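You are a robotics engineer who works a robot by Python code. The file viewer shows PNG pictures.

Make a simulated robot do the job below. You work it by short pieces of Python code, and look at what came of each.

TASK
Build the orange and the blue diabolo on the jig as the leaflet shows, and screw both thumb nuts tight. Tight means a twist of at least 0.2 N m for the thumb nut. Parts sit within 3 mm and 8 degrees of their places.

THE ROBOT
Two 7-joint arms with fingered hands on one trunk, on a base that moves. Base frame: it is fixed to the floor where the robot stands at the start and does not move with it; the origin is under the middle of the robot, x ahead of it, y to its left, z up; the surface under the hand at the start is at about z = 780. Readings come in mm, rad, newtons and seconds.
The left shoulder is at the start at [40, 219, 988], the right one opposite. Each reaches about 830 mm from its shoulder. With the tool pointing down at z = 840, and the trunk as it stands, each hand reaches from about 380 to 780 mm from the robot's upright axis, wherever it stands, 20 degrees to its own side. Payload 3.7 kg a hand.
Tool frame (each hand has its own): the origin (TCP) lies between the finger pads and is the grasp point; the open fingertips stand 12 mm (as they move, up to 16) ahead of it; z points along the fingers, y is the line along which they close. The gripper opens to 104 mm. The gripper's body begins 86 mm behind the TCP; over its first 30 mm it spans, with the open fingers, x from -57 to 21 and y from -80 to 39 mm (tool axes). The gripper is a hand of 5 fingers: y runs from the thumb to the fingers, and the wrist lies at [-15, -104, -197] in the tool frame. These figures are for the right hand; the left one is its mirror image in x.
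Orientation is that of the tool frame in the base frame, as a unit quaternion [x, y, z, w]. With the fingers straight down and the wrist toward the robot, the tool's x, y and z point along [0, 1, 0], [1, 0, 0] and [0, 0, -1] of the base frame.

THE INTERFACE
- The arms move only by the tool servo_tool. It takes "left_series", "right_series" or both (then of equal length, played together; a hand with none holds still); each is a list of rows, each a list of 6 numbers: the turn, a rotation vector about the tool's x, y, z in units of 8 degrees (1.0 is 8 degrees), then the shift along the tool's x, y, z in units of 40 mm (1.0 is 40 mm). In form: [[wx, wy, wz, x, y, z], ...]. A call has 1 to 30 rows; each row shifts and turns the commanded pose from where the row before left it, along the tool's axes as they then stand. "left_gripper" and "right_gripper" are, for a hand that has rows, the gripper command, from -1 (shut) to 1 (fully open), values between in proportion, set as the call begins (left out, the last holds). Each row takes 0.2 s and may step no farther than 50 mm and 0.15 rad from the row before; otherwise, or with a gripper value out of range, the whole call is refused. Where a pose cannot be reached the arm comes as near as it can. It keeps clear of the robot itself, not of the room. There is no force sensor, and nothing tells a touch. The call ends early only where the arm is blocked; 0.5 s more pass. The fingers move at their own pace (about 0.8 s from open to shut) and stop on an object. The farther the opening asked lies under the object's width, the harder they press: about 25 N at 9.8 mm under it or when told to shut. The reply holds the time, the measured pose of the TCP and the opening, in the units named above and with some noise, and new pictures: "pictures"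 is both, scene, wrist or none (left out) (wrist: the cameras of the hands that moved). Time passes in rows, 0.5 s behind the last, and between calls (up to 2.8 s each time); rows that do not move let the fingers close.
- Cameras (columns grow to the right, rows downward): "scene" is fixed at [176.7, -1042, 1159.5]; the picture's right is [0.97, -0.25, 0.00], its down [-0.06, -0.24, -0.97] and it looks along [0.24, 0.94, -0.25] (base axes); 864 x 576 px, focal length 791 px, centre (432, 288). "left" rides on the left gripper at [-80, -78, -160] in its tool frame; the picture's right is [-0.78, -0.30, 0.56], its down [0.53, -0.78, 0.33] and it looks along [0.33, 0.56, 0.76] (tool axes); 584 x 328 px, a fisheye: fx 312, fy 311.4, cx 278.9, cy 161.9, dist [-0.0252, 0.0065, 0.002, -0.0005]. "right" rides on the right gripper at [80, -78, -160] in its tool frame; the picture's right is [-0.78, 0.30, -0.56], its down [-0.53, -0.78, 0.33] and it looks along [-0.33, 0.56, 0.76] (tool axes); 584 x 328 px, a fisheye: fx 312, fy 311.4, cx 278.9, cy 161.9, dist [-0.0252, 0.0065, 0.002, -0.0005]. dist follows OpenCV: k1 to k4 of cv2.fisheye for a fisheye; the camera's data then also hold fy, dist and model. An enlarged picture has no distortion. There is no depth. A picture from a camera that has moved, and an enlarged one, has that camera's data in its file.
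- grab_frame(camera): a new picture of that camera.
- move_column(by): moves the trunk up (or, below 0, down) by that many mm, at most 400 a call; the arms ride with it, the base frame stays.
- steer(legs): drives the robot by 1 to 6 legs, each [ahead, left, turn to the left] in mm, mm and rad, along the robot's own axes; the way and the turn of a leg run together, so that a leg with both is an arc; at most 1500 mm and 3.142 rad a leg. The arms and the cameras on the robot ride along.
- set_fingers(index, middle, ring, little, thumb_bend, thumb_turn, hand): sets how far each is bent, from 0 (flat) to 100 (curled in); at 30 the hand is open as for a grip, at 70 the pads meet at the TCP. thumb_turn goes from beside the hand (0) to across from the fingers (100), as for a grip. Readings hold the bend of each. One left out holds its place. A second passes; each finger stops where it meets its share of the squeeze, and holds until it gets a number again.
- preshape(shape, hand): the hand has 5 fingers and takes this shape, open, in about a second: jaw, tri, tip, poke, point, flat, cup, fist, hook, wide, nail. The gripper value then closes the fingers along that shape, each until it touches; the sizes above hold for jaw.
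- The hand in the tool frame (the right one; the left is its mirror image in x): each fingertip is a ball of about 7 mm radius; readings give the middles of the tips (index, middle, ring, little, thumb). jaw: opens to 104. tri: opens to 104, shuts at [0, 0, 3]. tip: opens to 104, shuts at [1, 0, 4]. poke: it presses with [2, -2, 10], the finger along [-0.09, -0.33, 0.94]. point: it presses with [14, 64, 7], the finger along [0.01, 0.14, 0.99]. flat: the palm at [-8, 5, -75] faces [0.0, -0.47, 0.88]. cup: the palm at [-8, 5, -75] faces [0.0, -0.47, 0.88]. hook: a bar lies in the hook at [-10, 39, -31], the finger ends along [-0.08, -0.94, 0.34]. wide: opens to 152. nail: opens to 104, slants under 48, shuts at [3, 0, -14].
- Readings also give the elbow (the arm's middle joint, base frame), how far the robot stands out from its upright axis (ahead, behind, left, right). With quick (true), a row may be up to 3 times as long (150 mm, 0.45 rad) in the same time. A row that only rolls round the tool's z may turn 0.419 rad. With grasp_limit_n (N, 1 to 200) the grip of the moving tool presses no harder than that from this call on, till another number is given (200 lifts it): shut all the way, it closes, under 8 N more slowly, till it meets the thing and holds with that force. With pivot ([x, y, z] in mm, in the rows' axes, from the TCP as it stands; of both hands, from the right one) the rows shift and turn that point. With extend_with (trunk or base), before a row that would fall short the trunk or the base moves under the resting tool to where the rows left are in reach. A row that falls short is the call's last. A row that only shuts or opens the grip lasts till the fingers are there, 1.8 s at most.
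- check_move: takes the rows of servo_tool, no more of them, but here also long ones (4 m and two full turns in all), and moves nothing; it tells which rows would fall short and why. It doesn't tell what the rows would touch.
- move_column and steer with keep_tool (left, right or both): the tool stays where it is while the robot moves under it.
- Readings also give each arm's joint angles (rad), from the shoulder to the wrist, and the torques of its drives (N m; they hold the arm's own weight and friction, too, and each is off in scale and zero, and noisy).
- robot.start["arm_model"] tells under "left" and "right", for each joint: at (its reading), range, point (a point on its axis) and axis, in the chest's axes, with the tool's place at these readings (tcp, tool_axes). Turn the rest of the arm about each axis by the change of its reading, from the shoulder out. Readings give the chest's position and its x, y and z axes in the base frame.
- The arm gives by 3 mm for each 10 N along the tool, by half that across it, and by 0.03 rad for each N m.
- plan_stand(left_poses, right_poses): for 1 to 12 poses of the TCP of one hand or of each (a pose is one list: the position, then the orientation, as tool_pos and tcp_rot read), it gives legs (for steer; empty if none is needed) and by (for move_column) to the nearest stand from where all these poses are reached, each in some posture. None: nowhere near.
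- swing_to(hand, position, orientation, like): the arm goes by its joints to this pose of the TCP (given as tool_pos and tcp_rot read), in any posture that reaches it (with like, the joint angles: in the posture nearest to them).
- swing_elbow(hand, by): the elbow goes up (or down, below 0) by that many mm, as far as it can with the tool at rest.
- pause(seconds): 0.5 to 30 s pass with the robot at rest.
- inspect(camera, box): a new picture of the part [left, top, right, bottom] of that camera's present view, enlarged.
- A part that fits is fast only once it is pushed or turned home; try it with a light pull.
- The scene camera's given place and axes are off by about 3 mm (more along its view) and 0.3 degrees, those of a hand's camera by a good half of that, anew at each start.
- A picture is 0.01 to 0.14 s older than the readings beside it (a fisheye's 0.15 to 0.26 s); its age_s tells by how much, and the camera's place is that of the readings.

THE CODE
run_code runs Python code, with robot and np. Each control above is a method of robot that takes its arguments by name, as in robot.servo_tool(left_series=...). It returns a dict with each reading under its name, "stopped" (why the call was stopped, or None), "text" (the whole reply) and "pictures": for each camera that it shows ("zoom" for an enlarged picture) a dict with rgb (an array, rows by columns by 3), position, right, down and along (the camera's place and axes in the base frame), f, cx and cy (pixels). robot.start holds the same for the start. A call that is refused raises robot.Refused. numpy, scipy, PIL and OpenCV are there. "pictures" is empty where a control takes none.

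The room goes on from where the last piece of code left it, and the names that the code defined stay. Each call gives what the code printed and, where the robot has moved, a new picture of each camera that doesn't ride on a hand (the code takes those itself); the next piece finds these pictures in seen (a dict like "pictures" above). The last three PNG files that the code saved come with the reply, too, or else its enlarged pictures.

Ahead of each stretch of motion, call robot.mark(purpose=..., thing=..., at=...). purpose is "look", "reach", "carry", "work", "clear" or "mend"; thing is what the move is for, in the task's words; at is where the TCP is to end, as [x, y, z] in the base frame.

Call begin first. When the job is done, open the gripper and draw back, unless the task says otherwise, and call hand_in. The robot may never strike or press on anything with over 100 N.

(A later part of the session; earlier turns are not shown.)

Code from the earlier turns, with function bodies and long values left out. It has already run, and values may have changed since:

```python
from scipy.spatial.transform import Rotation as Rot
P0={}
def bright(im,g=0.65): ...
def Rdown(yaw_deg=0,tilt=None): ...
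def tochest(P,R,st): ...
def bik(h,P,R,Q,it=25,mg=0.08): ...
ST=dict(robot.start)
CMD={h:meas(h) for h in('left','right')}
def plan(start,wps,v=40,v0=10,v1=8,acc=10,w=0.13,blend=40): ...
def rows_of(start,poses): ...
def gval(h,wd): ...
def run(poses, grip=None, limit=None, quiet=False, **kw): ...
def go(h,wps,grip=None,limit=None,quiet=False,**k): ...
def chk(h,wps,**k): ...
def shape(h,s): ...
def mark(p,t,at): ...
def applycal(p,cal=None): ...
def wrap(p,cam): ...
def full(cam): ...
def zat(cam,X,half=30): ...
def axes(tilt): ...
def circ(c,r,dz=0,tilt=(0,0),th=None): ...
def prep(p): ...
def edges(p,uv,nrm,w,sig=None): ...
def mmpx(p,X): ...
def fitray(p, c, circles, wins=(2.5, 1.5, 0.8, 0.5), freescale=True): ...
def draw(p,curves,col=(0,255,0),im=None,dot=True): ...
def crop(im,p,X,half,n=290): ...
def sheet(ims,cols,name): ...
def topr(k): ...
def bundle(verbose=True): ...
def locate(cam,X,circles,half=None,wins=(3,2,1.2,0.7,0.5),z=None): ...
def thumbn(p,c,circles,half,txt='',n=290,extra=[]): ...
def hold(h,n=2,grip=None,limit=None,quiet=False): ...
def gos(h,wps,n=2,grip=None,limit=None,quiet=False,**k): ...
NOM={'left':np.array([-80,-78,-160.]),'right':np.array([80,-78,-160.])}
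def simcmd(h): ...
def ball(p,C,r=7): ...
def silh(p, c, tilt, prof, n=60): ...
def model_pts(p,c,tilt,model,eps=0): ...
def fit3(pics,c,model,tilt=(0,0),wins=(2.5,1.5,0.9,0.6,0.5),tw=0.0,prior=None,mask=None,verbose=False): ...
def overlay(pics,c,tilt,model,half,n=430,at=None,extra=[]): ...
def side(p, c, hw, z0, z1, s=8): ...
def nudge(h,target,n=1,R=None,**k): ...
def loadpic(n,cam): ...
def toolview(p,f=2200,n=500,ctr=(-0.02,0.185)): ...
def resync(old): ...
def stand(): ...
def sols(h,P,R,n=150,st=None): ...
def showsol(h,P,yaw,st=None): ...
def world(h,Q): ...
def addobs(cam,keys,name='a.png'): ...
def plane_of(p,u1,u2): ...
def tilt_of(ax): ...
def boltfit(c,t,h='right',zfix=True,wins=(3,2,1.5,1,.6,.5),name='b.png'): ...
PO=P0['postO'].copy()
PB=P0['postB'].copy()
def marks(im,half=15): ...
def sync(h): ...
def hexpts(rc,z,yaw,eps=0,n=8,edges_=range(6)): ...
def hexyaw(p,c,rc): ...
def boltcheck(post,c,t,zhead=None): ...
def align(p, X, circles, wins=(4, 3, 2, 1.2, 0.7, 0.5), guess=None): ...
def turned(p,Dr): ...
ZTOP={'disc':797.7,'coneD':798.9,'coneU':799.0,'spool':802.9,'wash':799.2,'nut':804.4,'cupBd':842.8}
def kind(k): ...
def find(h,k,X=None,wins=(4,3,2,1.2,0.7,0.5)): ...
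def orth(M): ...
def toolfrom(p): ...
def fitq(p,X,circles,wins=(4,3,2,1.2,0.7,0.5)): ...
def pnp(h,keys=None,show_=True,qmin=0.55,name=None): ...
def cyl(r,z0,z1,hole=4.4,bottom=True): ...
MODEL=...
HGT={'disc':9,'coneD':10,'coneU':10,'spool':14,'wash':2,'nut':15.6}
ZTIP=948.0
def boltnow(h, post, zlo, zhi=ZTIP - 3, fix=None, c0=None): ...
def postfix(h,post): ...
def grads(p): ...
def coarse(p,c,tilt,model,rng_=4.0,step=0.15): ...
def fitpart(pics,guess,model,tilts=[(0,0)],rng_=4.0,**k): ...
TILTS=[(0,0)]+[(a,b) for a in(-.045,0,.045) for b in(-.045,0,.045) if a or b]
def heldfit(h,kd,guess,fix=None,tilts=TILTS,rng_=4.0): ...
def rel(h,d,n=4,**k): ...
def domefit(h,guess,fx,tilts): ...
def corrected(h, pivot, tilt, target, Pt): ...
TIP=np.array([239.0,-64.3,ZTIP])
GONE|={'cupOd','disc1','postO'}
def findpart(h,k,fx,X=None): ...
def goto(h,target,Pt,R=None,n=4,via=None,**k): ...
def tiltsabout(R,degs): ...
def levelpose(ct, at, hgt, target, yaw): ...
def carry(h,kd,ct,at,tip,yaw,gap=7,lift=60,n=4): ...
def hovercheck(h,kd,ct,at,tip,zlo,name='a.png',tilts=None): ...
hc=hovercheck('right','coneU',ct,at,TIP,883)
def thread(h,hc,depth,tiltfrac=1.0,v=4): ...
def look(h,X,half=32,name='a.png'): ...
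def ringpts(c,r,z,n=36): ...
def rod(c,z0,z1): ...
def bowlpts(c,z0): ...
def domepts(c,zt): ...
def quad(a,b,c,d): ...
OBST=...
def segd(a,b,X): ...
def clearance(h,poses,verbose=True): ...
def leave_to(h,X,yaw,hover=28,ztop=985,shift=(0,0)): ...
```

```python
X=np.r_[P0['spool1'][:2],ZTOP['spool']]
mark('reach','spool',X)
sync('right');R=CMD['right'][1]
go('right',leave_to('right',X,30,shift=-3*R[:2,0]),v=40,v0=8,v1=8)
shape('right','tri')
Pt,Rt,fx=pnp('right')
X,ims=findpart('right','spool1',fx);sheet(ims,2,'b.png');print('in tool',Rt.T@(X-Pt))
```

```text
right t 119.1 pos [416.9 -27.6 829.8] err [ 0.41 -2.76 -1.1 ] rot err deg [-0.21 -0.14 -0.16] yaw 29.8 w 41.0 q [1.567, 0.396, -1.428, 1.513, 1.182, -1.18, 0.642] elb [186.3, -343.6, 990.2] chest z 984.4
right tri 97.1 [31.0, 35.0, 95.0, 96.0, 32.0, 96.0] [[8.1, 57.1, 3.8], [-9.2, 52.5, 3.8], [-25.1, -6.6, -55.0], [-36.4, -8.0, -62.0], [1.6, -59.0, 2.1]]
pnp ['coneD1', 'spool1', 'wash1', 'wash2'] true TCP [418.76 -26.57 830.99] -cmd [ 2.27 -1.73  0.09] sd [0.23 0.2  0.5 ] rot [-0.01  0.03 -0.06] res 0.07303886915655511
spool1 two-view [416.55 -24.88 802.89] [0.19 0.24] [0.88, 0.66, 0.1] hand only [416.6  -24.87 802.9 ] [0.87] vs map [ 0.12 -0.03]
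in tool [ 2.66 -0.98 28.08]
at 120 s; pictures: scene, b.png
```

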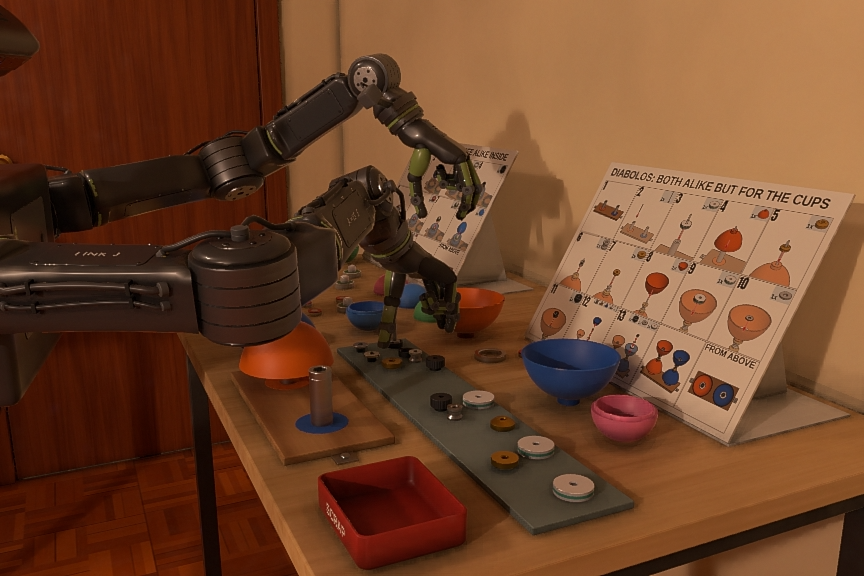

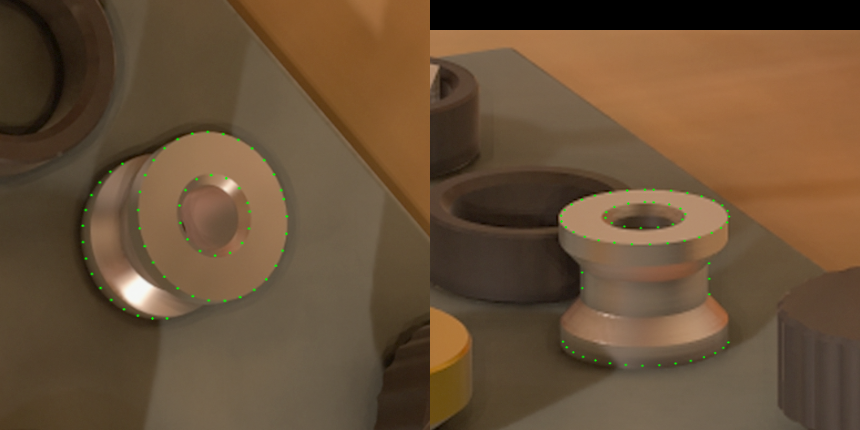

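```python
def descend(h,k,X,Pt,z,opening,dx=0,dy=0,**kw):
    R=CMD[h][1];G=np.r_[X[:2],z]+dx*R[:,0]+dy*R[:,1]
    goto(h,G,Pt,via=max(4,(Pt[2]-z)*0.55),grip=opening,v=8,v0=3,v1=3,acc=2,**kw)
    Pt,Rt,fx=pnp(h);X,ims=findpart(h,k,fx,X);print('in tool',Rt.T@(X-Pt),ST[h+'_fingertips'])
    sheet([bright(zat(h,X,45)['rgb']),side(zat('scene',X,40),X,40,772,830,10)],2,'b.png');return X,Pt,Rt
X,Pt,Rt=descend('right','spool1',X,Pt,801.0,23,dy=0.3)
```

```text
right t 122.6 pos [414.1 -22.9 801.3] err [-0.49  0.08  0.39] rot err deg [-0.21 -0.14 -0.16] yaw 29.8 w 21.1 q [1.517, 0.396, -1.449, 1.531, 1.124, -1.147, 0.674] elb [186.1, -343.3, 972.4] chest z 984.4
pnp ['coneD1', 'spool1', 'wash1', 'wash2'] true TCP [415.8  -22.76 801.84] -cmd [1.21 0.22 0.93] sd [0.2  0.14 0.43] rot [-0.06  0.12  0.04] res 0.4877772223664181
spool1 two-view [416.87 -24.63 802.85] [0.18 0.62] [0.82, 0.65, 0.18] hand only [416.91 -24.58 802.9 ] [0.82] vs map [0.42 0.26]
in tool [-2.14  0.04 -1.05] [[8.0, 18.0, 4.2], [-8.9, 17.6, 5.4], [-25.1, -6.6, -55.0], [-36.4, -8.0, -62.0], [0.0, -18.0, 3.6]]
at 123 s; pictures: scene, b.png
```

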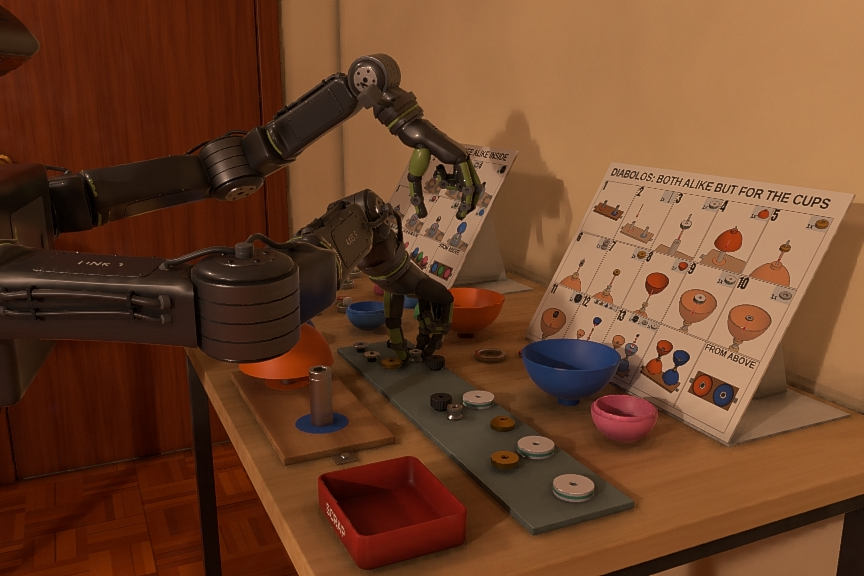

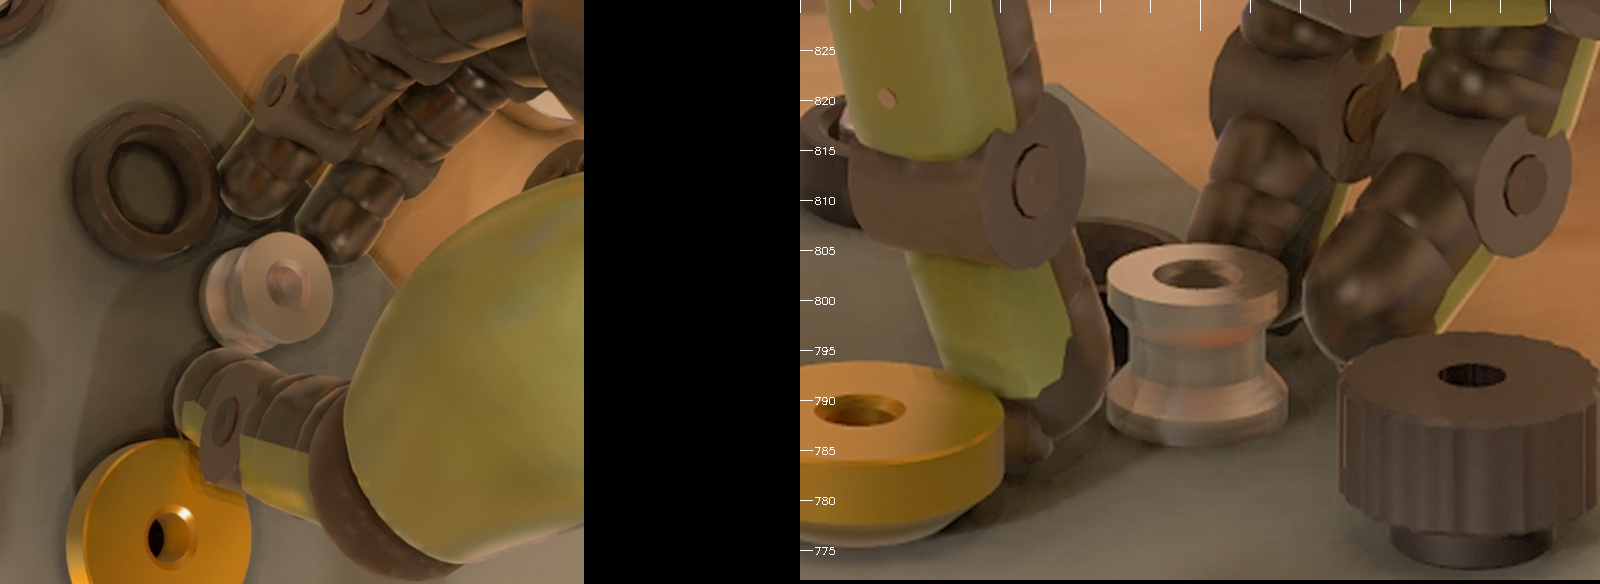

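```python
def closeon(h,k,X,Pt,Rt,z,limit,dx=0,dy=0,lift=10,rows=5,tilts=None):
    kd=kind(k);P,R=CMD[h];G=np.r_[X[:2],z]+dx*R[:,0]+dy*R[:,1];d=G-Pt
    if np.linalg.norm(d)<0.7: d=d*0
    run({h:[(P+d,R)]*rows},{h:0},limit);print(ST[h+'_fingertips'])
    rel(h,[0,0,lift],n=4,v=6,v0=4,v1=6,acc=3);print(ST[h+'_fingertips']);GONE.add(k)
    Pt,Rt,fx=pnp(h)
    c,t,q,pa,pb=heldfit(h,kd,X+[0,0,lift]-1.5*R[:,1],fx,tilts=tilts or TILTS)
    ct=Rt.T@(c-Pt);at=Rt.T@axes(t)[:,2];print(k,c,np.degrees(t),q,'in tool',ct,'axis in tool',np.degrees(at[:2]))
    sheet(overlay([pa,pb],c,t,MODEL[kd],MODEL[kd][0]['r']+16,n=500),2,'a.png');return ct,at
GONE.add('coneD1')
ct,at=closeon('right','spool1',X,Pt,Rt,801.2,7,dx=0.4,dy=0)
```

```text
right t 124.1 pos [417.  -24.7 802.7] err [ 1.51 -0.24  2.43] rot err deg [-0.21 -0.14 -0.16] yaw 29.8 w 7.3 q [1.515, 0.398, -1.449, 1.531, 1.126, -1.145, 0.668] elb [184.1, -343.5, 972.3] chest z 984.4
[[8.5, 10.8, 4.4], [-8.6, 10.7, 3.5], [-26.0, -6.7, -59.9], [-35.9, -6.7, -66.2], [0.2, -11.4, 2.6]]
right t 125.6 pos [414.9 -24.8 808.9] err [-0.59 -0.34 -1.37] rot err deg [-0.21 -0.14 -0.16] yaw 29.8 w 6.4 q [1.529, 0.398, -1.438, 1.527, 1.14, -1.159, 0.663] elb [187.3, -344.4, 976.5] chest z 984.4
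[[8.5, 10.8, 4.4], [-8.6, 10.7, 3.5], [-25.3, -5.4, -64.0], [-37.1, -6.1, -68.7], [0.2, -11.4, 2.6]]
pnp ['wash1', 'wash2'] true TCP [416.47 -24.38 810.36] -cmd [0.97 0.08 0.09] sd [0.32 0.29 0.99] rot [0.   0.01 0.01] res 0.024483078282642623
spool1 [417.95 -24.   813.86] [-1.1   2.36] [0.77, 0.5, 0.02] in tool [-0.42  1.47 -3.5 ] axis in tool [-0.43  2.55]
at 126 s; pictures: scene, a.png
```

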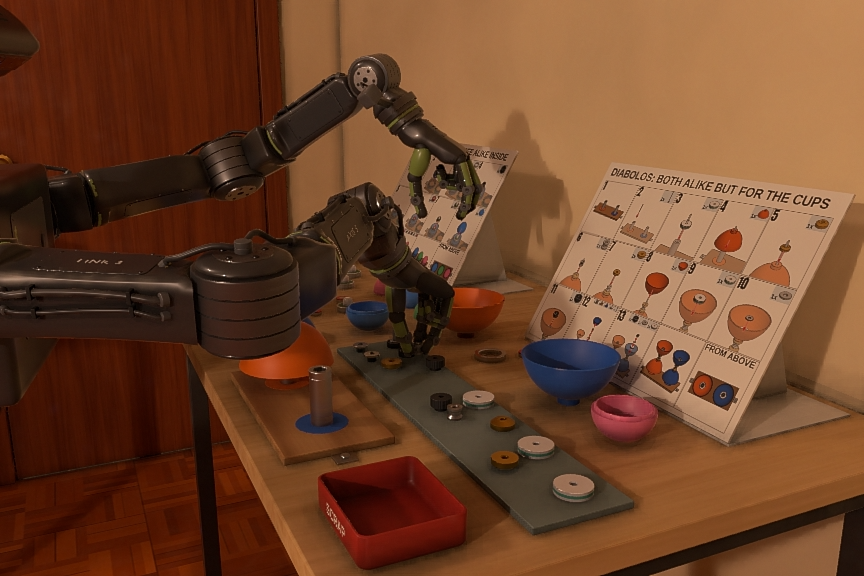

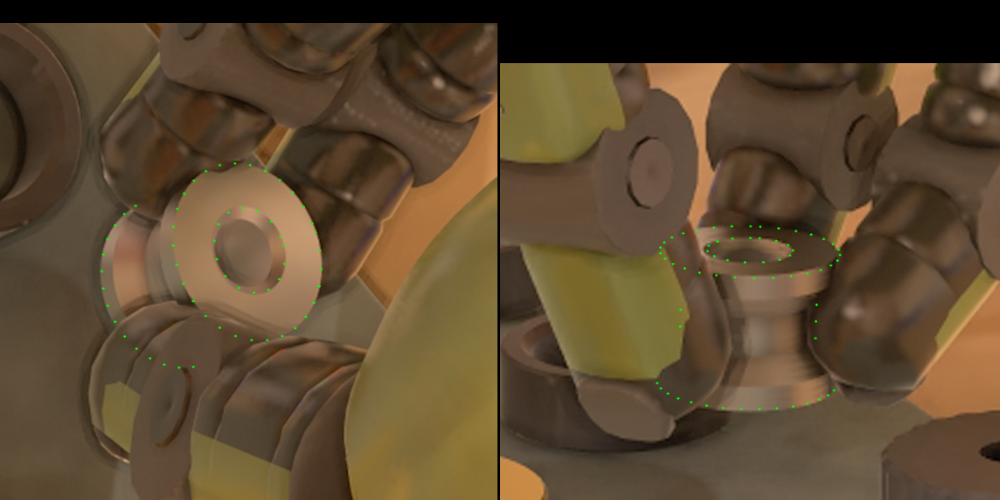

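```python
def carry(h,kd,ct,at,tip,yaw,gap=7,lift=60,n=4,over=30,mid=[]):
    Pn,Rn=levelpose(ct,at,HGT[kd],tip+[0,0,gap],yaw);P,R=CMD[h]
    d=(P-Pn)*[1,1,0];d/=np.linalg.norm(d)
    wps=[(P+[0,0,lift]-8*d,R)]+mid+[(Pn+60*d+[0,0,over],Rn,45),(Pn+[0,0,15],Rn,12),(Pn,Rn)]
    tx=chk(h,wps);cl=clearance(h,plan(CMD[h],wps))
    if not tx.startswith('every') or cl<8: print(tx);raise RuntimeError('path')
    gos(h,wps,n=n,v=38,v0=8,v1=5,acc=9)
mark('carry','spool',PO+[0,0,48])
carry('right','spool',ct,at,TIP,25)
hc=hovercheck('right','spool',ct,at,TIP,893)
```

```text
clearance [(('fore', 'boltO'), 66), (('base', 'boltO'), 76), (('base', 'bolt1'), 76), (('cam', 'boltO'), 78)] elbow [ 147. -404. 1068.] q [ 1.85  0.61 -1.22  2.15  1.42 -1.58  1.12]
right t 128.9 pos [239.9 -63.8 965.2] err [ 2.26  0.7  -0.23] rot err deg [-0.    0.16 -0.09] yaw 24.9 w 8.2 q [1.868, 0.606, -1.241, 2.14, 1.421, -1.562, 1.121] elb [146.5, -404.3, 1071.1] chest z 986.6
pnp ['coneD2', 'wash1', 'wash2', 'cupBd'] true TCP [240.47 -63.62 967.43] -cmd [2.83 0.88 2.  ] sd [0.46 0.47 0.54] rot [0.02 0.07 0.13] res 0.13736518474433979
bolt tip [238.43 -64.98 948.  ] [ 0.46 -0.1 ] [0.54, 0.69]
spool [242.21 -63.72 970.45] tilt [-0.43 -0.99] [0.58, 0.51, 0.13] in tool [-0.84  1.66 -2.95] OFFSET [4.02 1.16 8.46]
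at 129 s; pictures: scene, a.png
```

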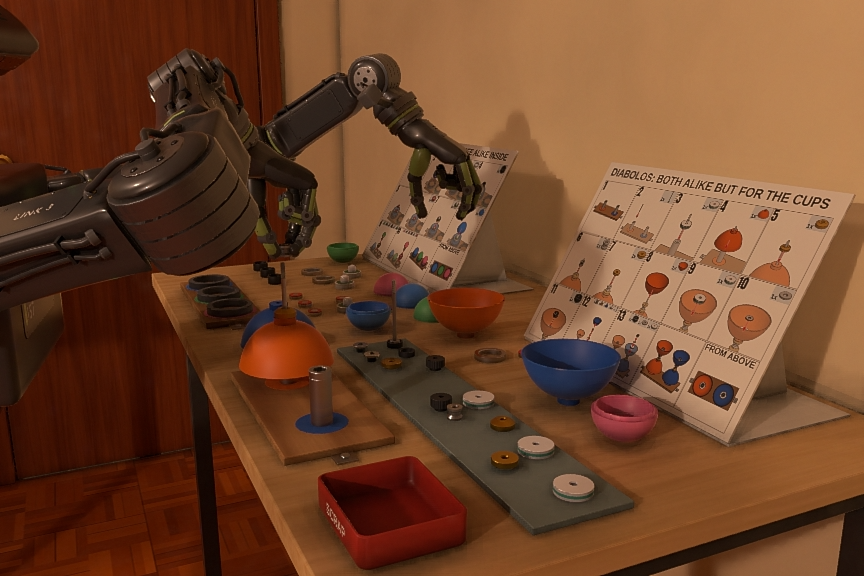

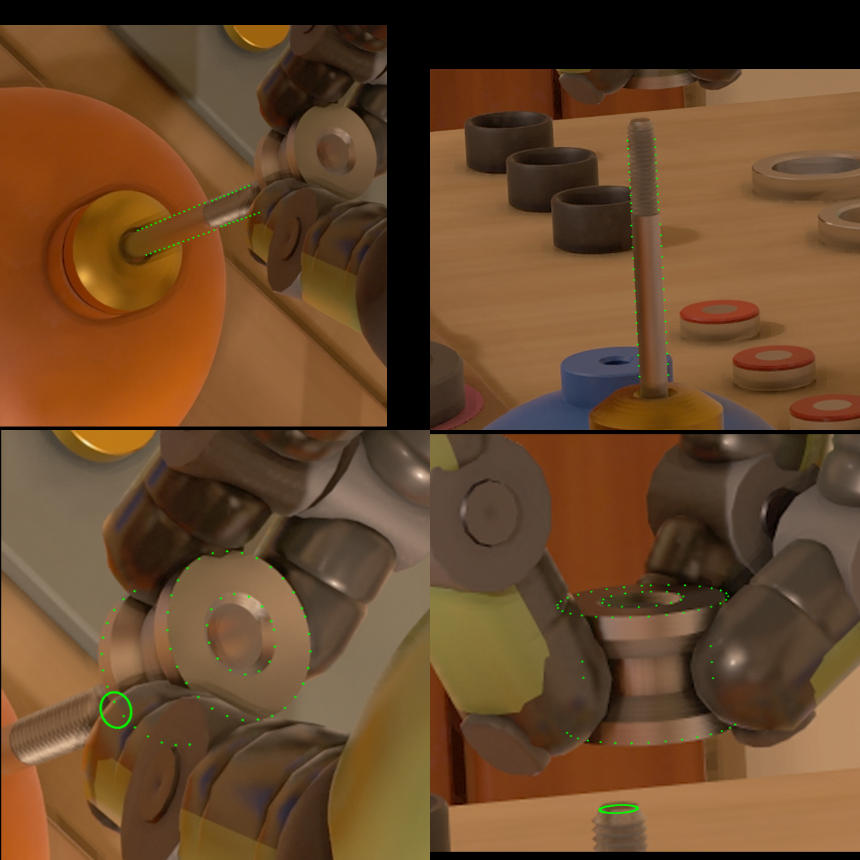

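```python
def settle_on(h,hc,kd,zlo,gap=3.0,tiltfrac=1.0):
    ct=hc['Rt'].T@(hc['c']-hc['Pt']);at=hc['Rt'].T@axes(hc['t'])[:,2]
    Pn,Rn=corrected(h,hc['bot'],hc['t']*tiltfrac,hc['bc']+[0,0,gap],hc['Pt'])
    gos(h,[(Pn,Rn)],n=4,v=5,v0=5,v1=4,w=0.08)
    return hovercheck(h,kd,ct,at,hc['bc'],zlo,tilts=[(0,0),(.02,0),(-.02,0),(0,.02),(0,-.02)])
hc=settle_on('right',hc,'spool',893)
```

```text
right t 130.2 pos [234.  -64.2 959.2] err [ 0.19  1.53 -0.81] rot err deg [-0.29  0.03 -0.08] yaw 24.9 w 8.2 q [1.859, 0.613, -1.239, 2.157, 1.431, -1.562, 1.134] elb [144.0, -407.5, 1069.6] chest z 986.6
pnp ['wash1', 'wash2', 'cupBd'] true TCP [234.21 -64.29 962.5 ] -cmd [0.41 1.44 2.49] sd [0.77 0.9  0.72] rot [ 0.1  -0.04 -0.06] res 0.12298174148313024
bolt tip [238.42 -63.55 948.  ] [-1.64 -0.13] [0.4, 0.69]
spool [235.97 -64.39 965.57] tilt [ 0.99 -0.72] [0.62, 0.51, 0.12] in tool [-0.82  1.65 -3.03] OFFSET [-2.27 -0.6   3.57]
at 130 s; pictures: scene, a.png
```

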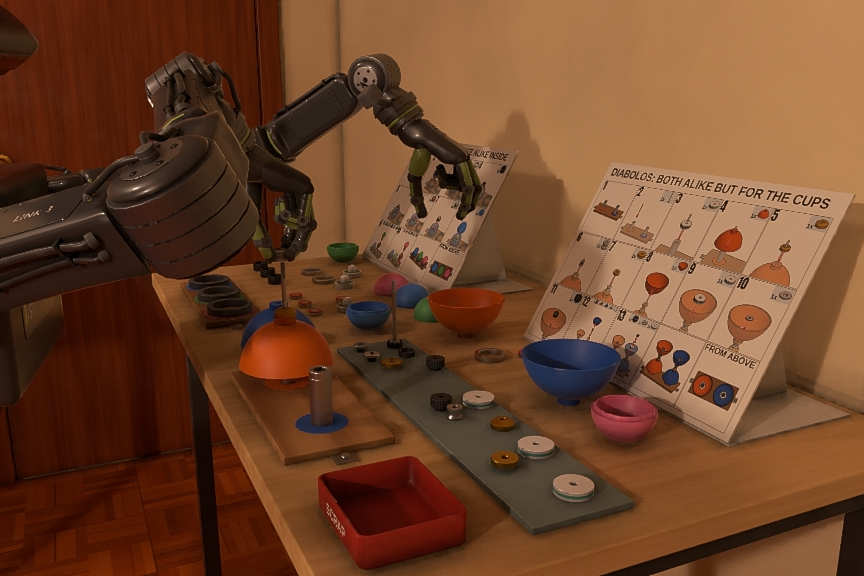

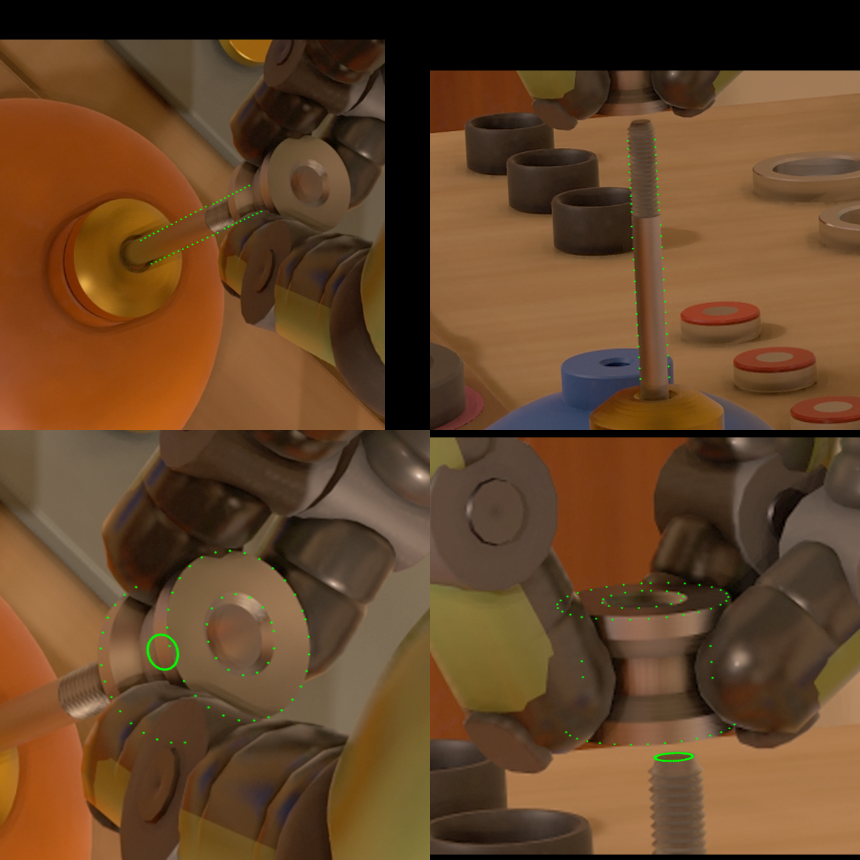

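```python
def hovercheck(h,kd,ct,at,tip,zlo,name='a.png',tilts=None):
    Pt,Rt,fx=pnp(h)
    pa,pb,m=boltnow(h,tip,zlo,fix=fx)
    bc,bt,q=fit3([pa,pb],np.r_[tip[:2],ZTIP],m,prior=[.05,.05,50,150,30],wins=(3,2,1.5,1,.6,.5));print('bolt tip',bc,np.degrees(bt),q)
    t0=tilt_of(Rt@at)
    c,t,q,pc,pd=heldfit(h,kd,Pt+Rt@ct,fx,tilts=tilts or [tuple(t0)]+[tuple(t0+np.array(x)) for x in tiltsabout(Rt,[-8,-4,4,8])])
    bot=c-HGT[kd]*axes(t)[:,2]
    print(kd,c,'tilt',np.degrees(t),q,'in tool',Rt.T@(c-Pt),'OFFSET',bot-bc)
    sheet(overlay([pa,pb],bc,bt,m,45,at=bc-[0,0,20])+overlay([pc,pd],c,t,MODEL[kd],MODEL[kd][0]['r']+14,extra=[circ(bc,2)],at=c-[0,0,5]),2,name)
    return dict(c=c,t=t,bot=bot,bc=bc,Pt=Pt,Rt=Rt,e=Pt-CMD[h][0])
P,R=CMD['right'];Pn=P+[2.2,-0.1,-1]
run({'right':[(Pn,R),(Pn,R)]+plan((Pn,R),[(Pn-[0,0,10],R)],v=3,v0=2,v1=3,acc=1)})
look('right',TIP+[0,0,0],25)
```

```text
right t 131.7 pos [237.1 -65.8 950.2] err [1.09 0.03 1.19] rot err deg [-0.29  0.03 -0.08] yaw 24.9 w 8.2 q [1.836, 0.621, -1.251, 2.175, 1.403, -1.55, 1.14] elb [142.7, -409.2, 1063.0] chest z 986.6
at 132 s; pictures: scene, a.png
```

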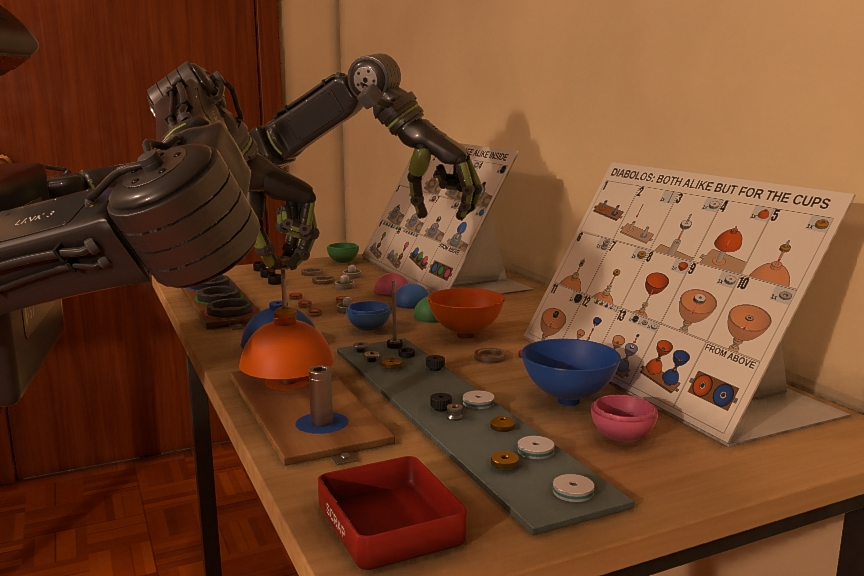

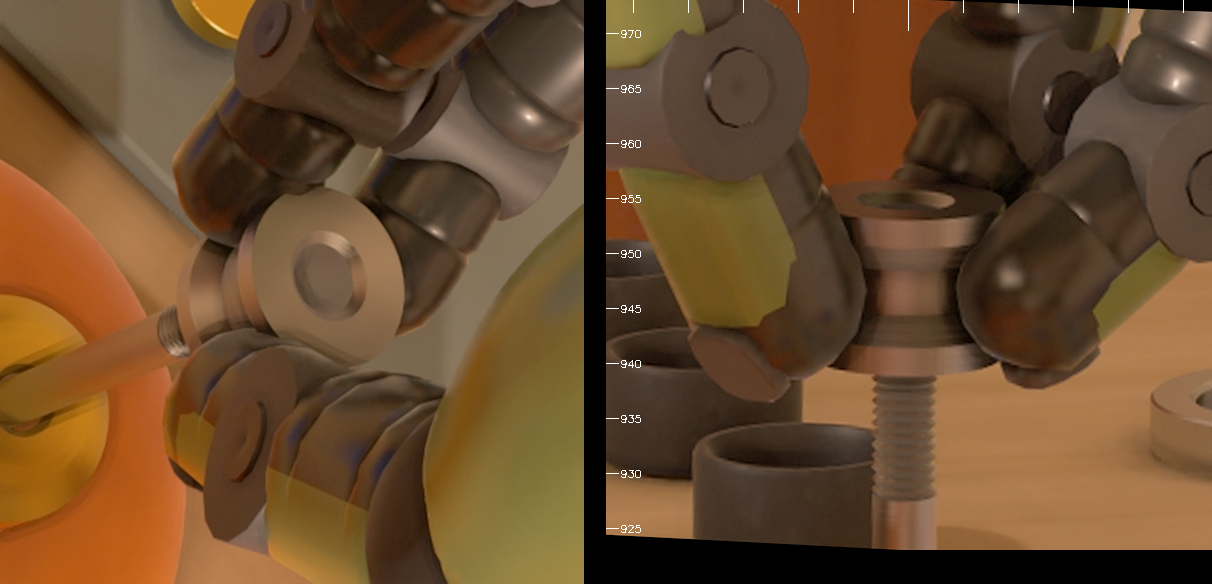

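```python
def setdown(h,thing,dz,opening,view=True,post=None):
    rel(h,[0,0,-dz],n=0,v=16,v0=6,v1=4,acc=6,quiet=True)
    mark('clear',thing,CMD[h][0]+[0,0,70])
    hold(h,1,grip=opening)
setdown('right','spool',50,30)
a=side(zat('scene',TIP-[0,0,45],50),TIP,40,860,955,6)
X=np.r_[P0['coneD1'][:2],ZTOP['coneD']]
mark('reach','brass cone (cone down)',X)
sync('right');wps=leave_to('right',X,30,hover=22,ztop=978);clearance('right',plan(CMD['right'],wps))
gos('right',wps,n=4,v=40,v0=8,v1=6,grip=40)
Pt,Rt,fx=pnp('right')
X,ims=findpart('right','coneD1',fx);sheet(ims+[a],3,'b.png');print('in tool',Rt.T@(X-Pt))
```

```text
right t 134.8 pos [234.5 -67.1 900.8] err [-1.51 -1.27  1.79] rot err deg [-0.29  0.03 -0.08] yaw 24.9 w 31.0 q [1.737, 0.644, -1.316, 2.26, 1.269, -1.503, 1.192] elb [146.2, -417.8, 1036.8] chest z 986.6
clearance [(('cam', 'boltO'), 45), (('stalk', 'boltO'), 49), (('base', 'boltO'), 51), (('fore', 'boltO'), 53)] elbow [ 175. -373.  981.] q [ 1.54  0.5  -1.43  1.71  1.14 -1.2   0.74]
right t 138.2 pos [378.7 -44.1 819.4] err [-0.6  -0.65 -1.5 ] rot err deg [ 0.11  0.2  -0.  ] yaw 30.0 w 39.8 q [1.539, 0.501, -1.422, 1.717, 1.143, -1.211, 0.74] elb [174.2, -378.4, 980.7] chest z 986.3
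pnp ['wash1', 'wash2'] true TCP [379.37 -43.12 820.97] -cmd [0.07 0.33 0.07] sd [0.52 0.25 1.01] rot [-0.   -0.    0.03] res 0.03666898512457806
coneD1 two-view [378.59 -43.59 798.71] [0.22 0.44] [0.91, 0.73, 0.09] hand only [378.55 -43.58 798.9 ] [0.85] vs map [-0.76 -0.14]
in tool [-0.02 -0.92 22.07]
at 138 s; pictures: scene, b.png
```

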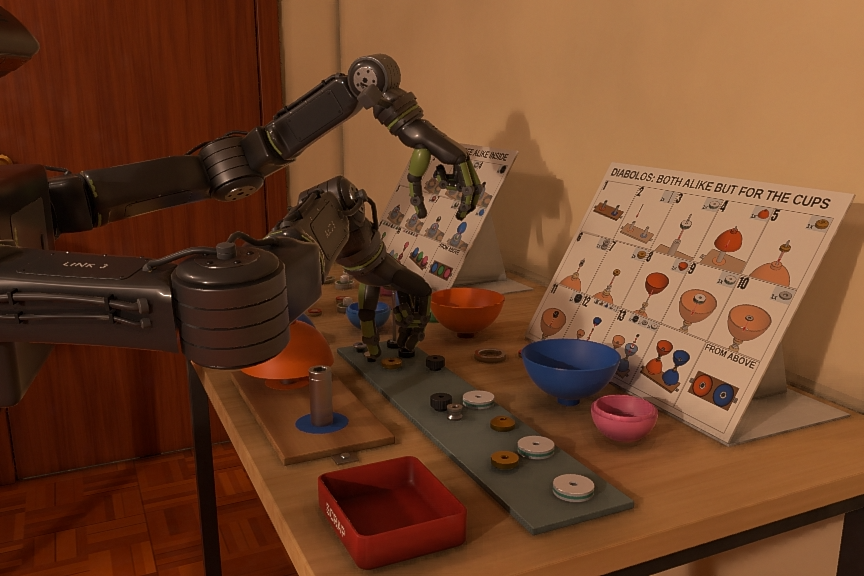

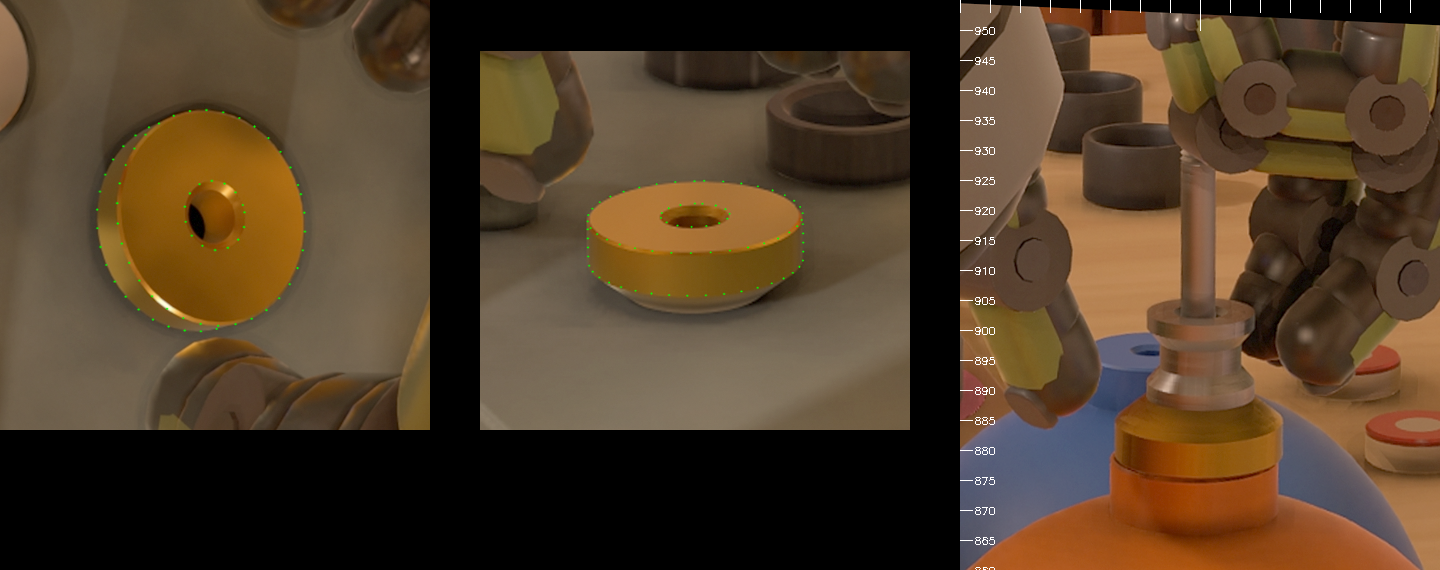

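```python
def expect(h,Pt,bias):
    P=CMD[h][0];return P+0.6*np.array(bias)+0.4*(Pt-P)
BM=[0.7,0.3,0.9];BP=[0.5,0.9,2.2]
X,Pt,Rt=descend('right','coneD1',X,expect('right',Pt,BM),799.7,35,dy=0.5)
```

```text
right t 140.5 pos [378.5 -43.9 800.2] err [-0.03 -0.26  1.07] rot err deg [ 0.02  0.26 -0.  ] yaw 30.0 w 33.3 q [1.515, 0.504, -1.456, 1.723, 1.112, -1.175, 0.757] elb [169.8, -377.0, 973.4] chest z 986.5
pnp ['wash1', 'wash2'] true TCP [378.82 -42.98 801.04] -cmd [0.29 0.67 1.91] sd [0.52 0.23 0.93] rot [ 0.01  0.   -0.01] res 0.011140308749602923
coneD1 two-view [378.64 -43.64 798.77] [-0.02  0.56] [0.8, 0.73, 0.15] hand only [378.59 -43.62 798.9 ] [0.84] vs map [-0.71 -0.18]
in tool [-0.45 -0.51  2.14] [[9.7, 25.0, 4.2], [-7.7, 24.0, 4.3], [-25.0, -6.2, -56.0], [-35.8, -7.0, -62.1], [0.1, -25.7, 2.7]]
at 140 s; pictures: scene, b.png
```

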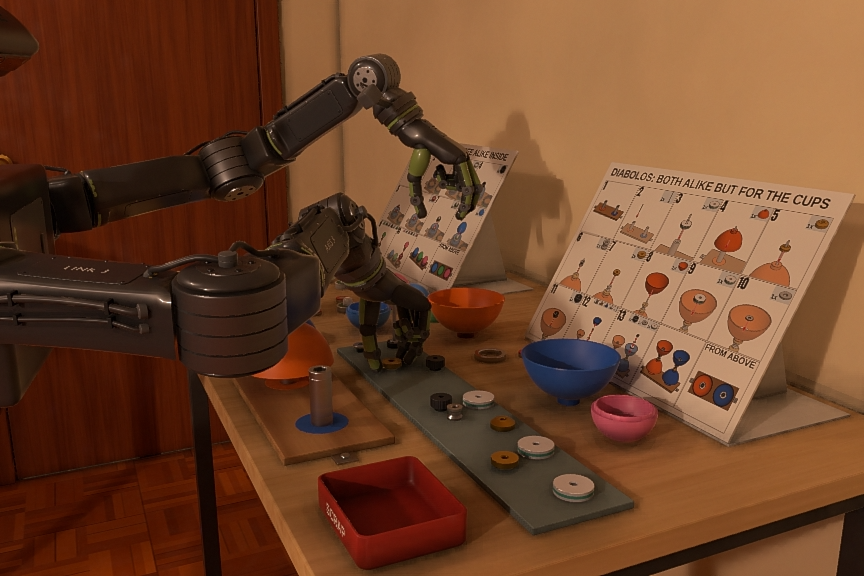

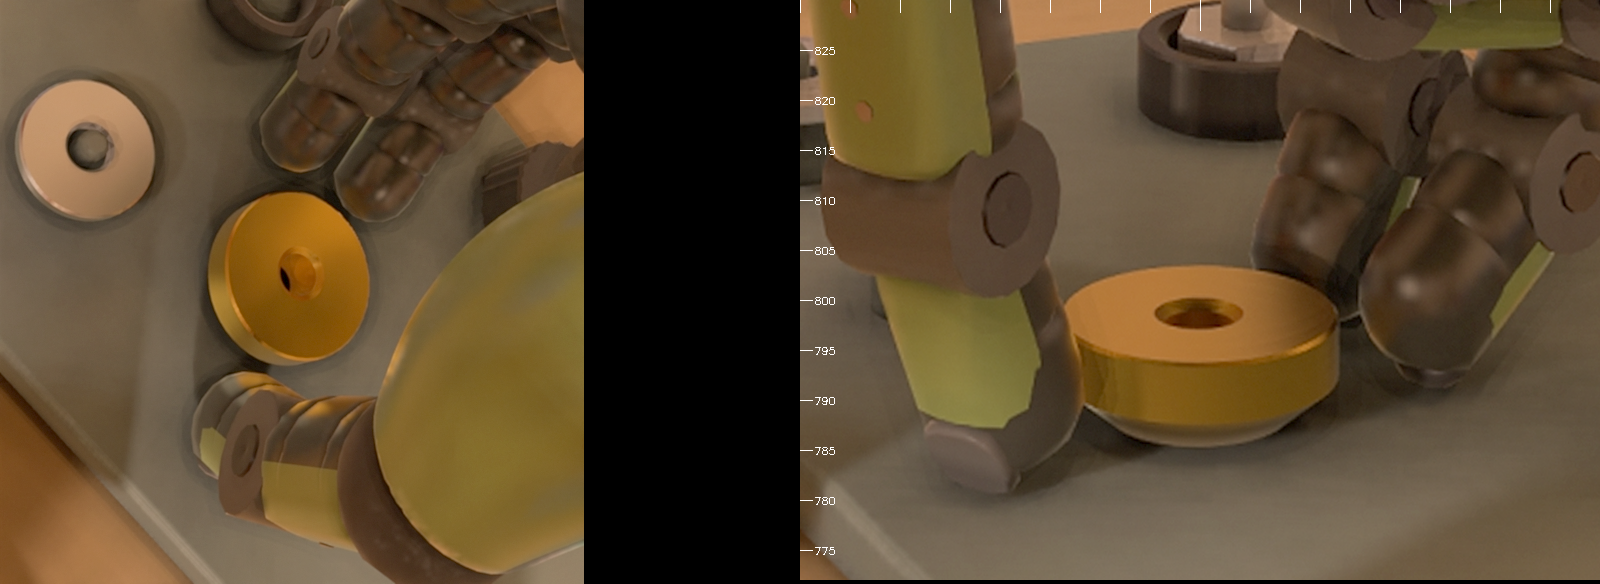

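```python
ct,at=closeon('right','coneD1',X,Pt,Rt,Pt[2],8,dx=0.45,dy=0.5)
```

```text
right t 142.2 pos [378.1 -43.9 799.8] err [-0.43 -0.26  0.67] rot err deg [ 0.02  0.26 -0.  ] yaw 30.0 w 21.3 q [1.515, 0.506, -1.456, 1.724, 1.11, -1.173, 0.757] elb [169.8, -377.0, 973.4] chest z 986.5
[[9.1, 17.0, 2.6], [-9.3, 16.2, 4.1], [-25.5, -7.2, -61.2], [-35.8, -6.5, -67.7], [-0.2, -18.2, 3.0]]
right t 143.7 pos [378.7 -45.1 809.2] err [ 0.17 -1.46  0.07] rot err deg [ 0.11  0.2  -0.  ] yaw 30.0 w 21.3 q [1.529, 0.506, -1.445, 1.724, 1.126, -1.189, 0.754] elb [174.9, -375.3, 976.5] chest z 986.5
[[9.1, 17.0, 2.6], [-9.3, 16.2, 4.1], [-25.2, -5.1, -65.2], [-37.0, -6.1, -71.8], [-0.2, -18.2, 3.0]]
pnp ['wash1', 'wash2'] true TCP [378.69 -43.49 810.06] -cmd [0.16 0.16 0.93] sd [0.52 0.23 0.97] rot [0. 0. 0.] res 0.01534468666595501
coneD1 [378.3  -44.44 808.26] [0.73 2.08] [0.71, 0.52, 0.19] in tool [-0.63 -0.81  1.81] axis in tool [-1.62  1.31]
at 144 s; pictures: scene, a.png
```

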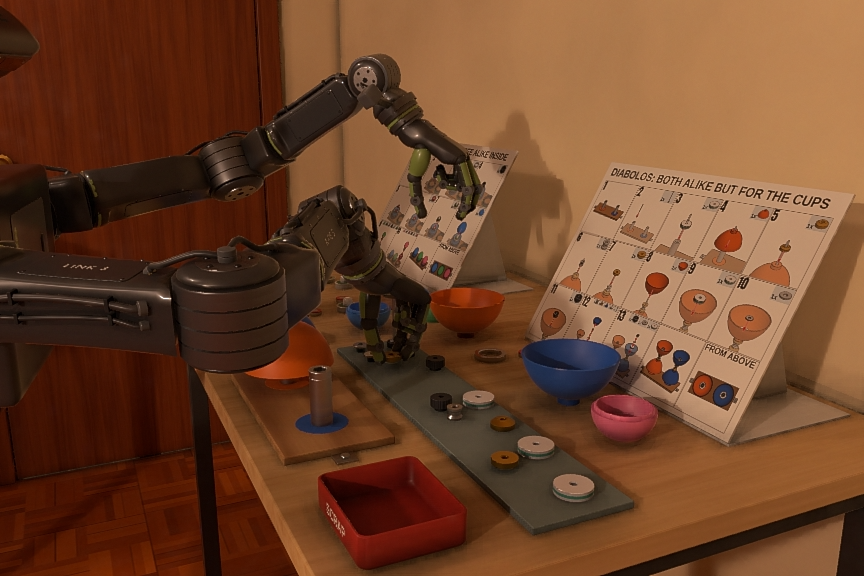

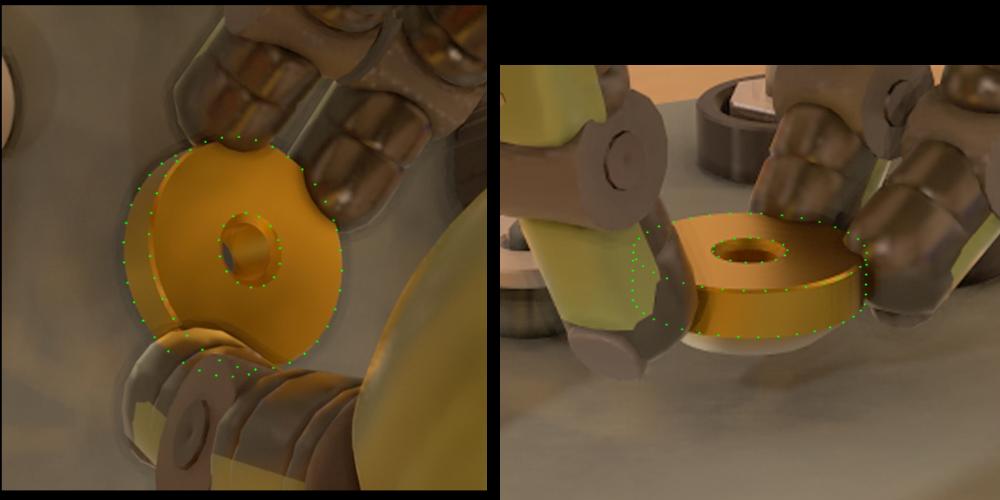

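```python
def carry(h,kd,ct,at,tip,yaw,gap=6,lift=60,n=4,over=38,mid=[],bias=BP):
    Pn,Rn=levelpose(ct,at,HGT[kd],tip+[0,0,gap],yaw);Pn=Pn-np.array(bias);P,R=CMD[h]
    d=(P-Pn)*[1,1,0];d/=np.linalg.norm(d)
    wps=[(P+[0,0,lift]-8*d,R)]+mid+[(Pn+60*d+[0,0,over],Rn,45),(Pn+[0,0,28],Rn,14),(Pn,Rn)]
    tx=chk(h,wps);cl=clearance(h,plan(CMD[h],wps))
    if not tx.startswith('every') or cl<8: print(tx);raise RuntimeError('path')
    gos(h,wps,n=n,v=38,v0=8,v1=3,acc=6)
TIP=np.array([238.5,-64.4,ZTIP])
mark('carry','brass cone (cone down)',PO+[0,0,62])
carry('right','coneD',ct,at,TIP,25)
hc=hovercheck('right','coneD',ct,at,TIP,906)
```

```text
clearance [(('cam', 'boltO'), 43), (('stalk', 'boltO'), 46), (('base', 'boltO'), 49), (('fore', 'boltO'), 50)] elbow [ 148. -400. 1073.] q [ 1.87  0.59 -1.24  2.13  1.43 -1.59  1.11]
right t 147.4 pos [238.7 -64.4 963.5] err [ 0.29 -0.04 -0.11] rot err deg [-0.04  0.17  0.06] yaw 25.1 w 19.3 q [1.864, 0.586, -1.241, 2.128, 1.426, -1.588, 1.108] elb [148.2, -398.6, 1074.6] chest z 987.5
pnp ['coneD2', 'wash1', 'wash2', 'cupBd'] true TCP [239.98 -63.99 965.96] -cmd [1.57 0.37 2.36] sd [0.45 0.47 0.54] rot [0.08 0.1  0.09] res 0.15308239498531861
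bolt tip [238.59 -64.25 948.  ] [-0.51  0.  ] [0.58, 0.85]
coneD [239.46 -65.44 962.84] tilt [-0.47 -1.27] [0.59, 0.59, 0.17] in tool [-1.01 -1.15  3.13] OFFSET [ 1.09 -1.27  4.84]
at 147 s; pictures: scene, a.png
```

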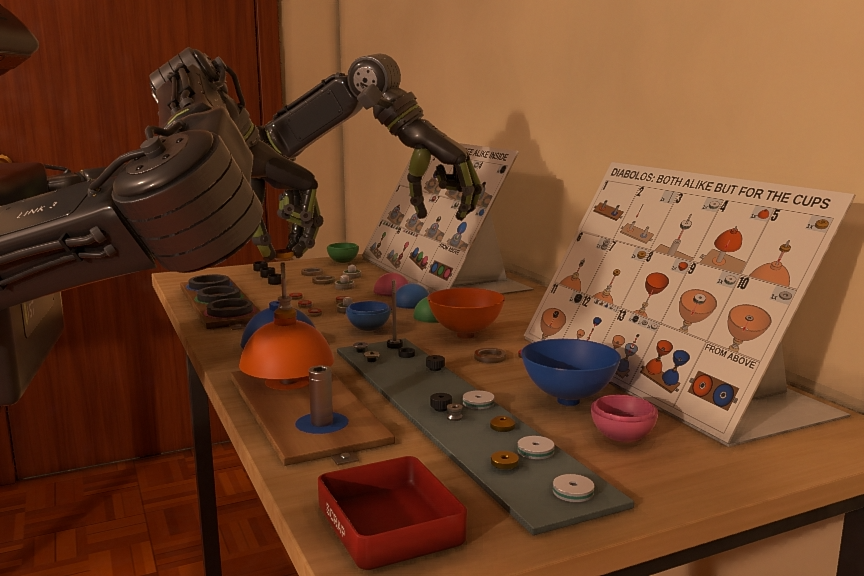

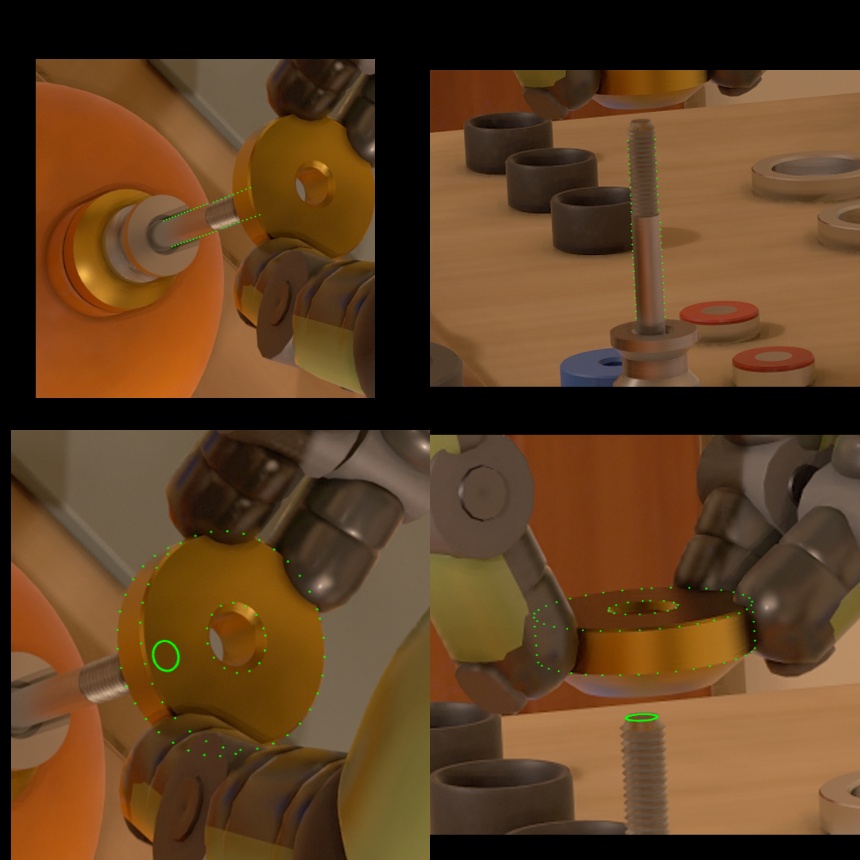

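```python
def thread(h,hc,depth,tiltfrac=0.0,v=3.5,bias=BP,k=0.5):
    Pn,Rn=corrected(h,hc['bot'],hc['t']*tiltfrac,hc['bc']+[0,0,3.0],hc['Pt'])
    Pn=Pn+k*(hc['e']-np.array(bias))*[1,1,0];Pn[2]=min(Pn[2],CMD[h][0][2])
    ps=plan(CMD[h],[(Pn,Rn)],v=5,v0=5,v1=4,w=0.08);ps+=[ps[-1]]+plan(ps[-1],[(Pn-[0,0,3+depth],Rn)],v=v,v0=2,v1=v,acc=1)
    run({h:ps})
thread('right',hc,8)
look('right',TIP,25)
```

```text
right t 149.1 pos [238.1 -63.5 951.1] err [ 0.24 -0.15  0.33] rot err deg [-0.07  0.33  0.  ] yaw 25.0 w 19.3 q [1.843, 0.59, -1.255, 2.152, 1.4, -1.58, 1.127] elb [148.5, -400.7, 1068.6] chest z 987.5
at 149 s; pictures: scene, a.png
```

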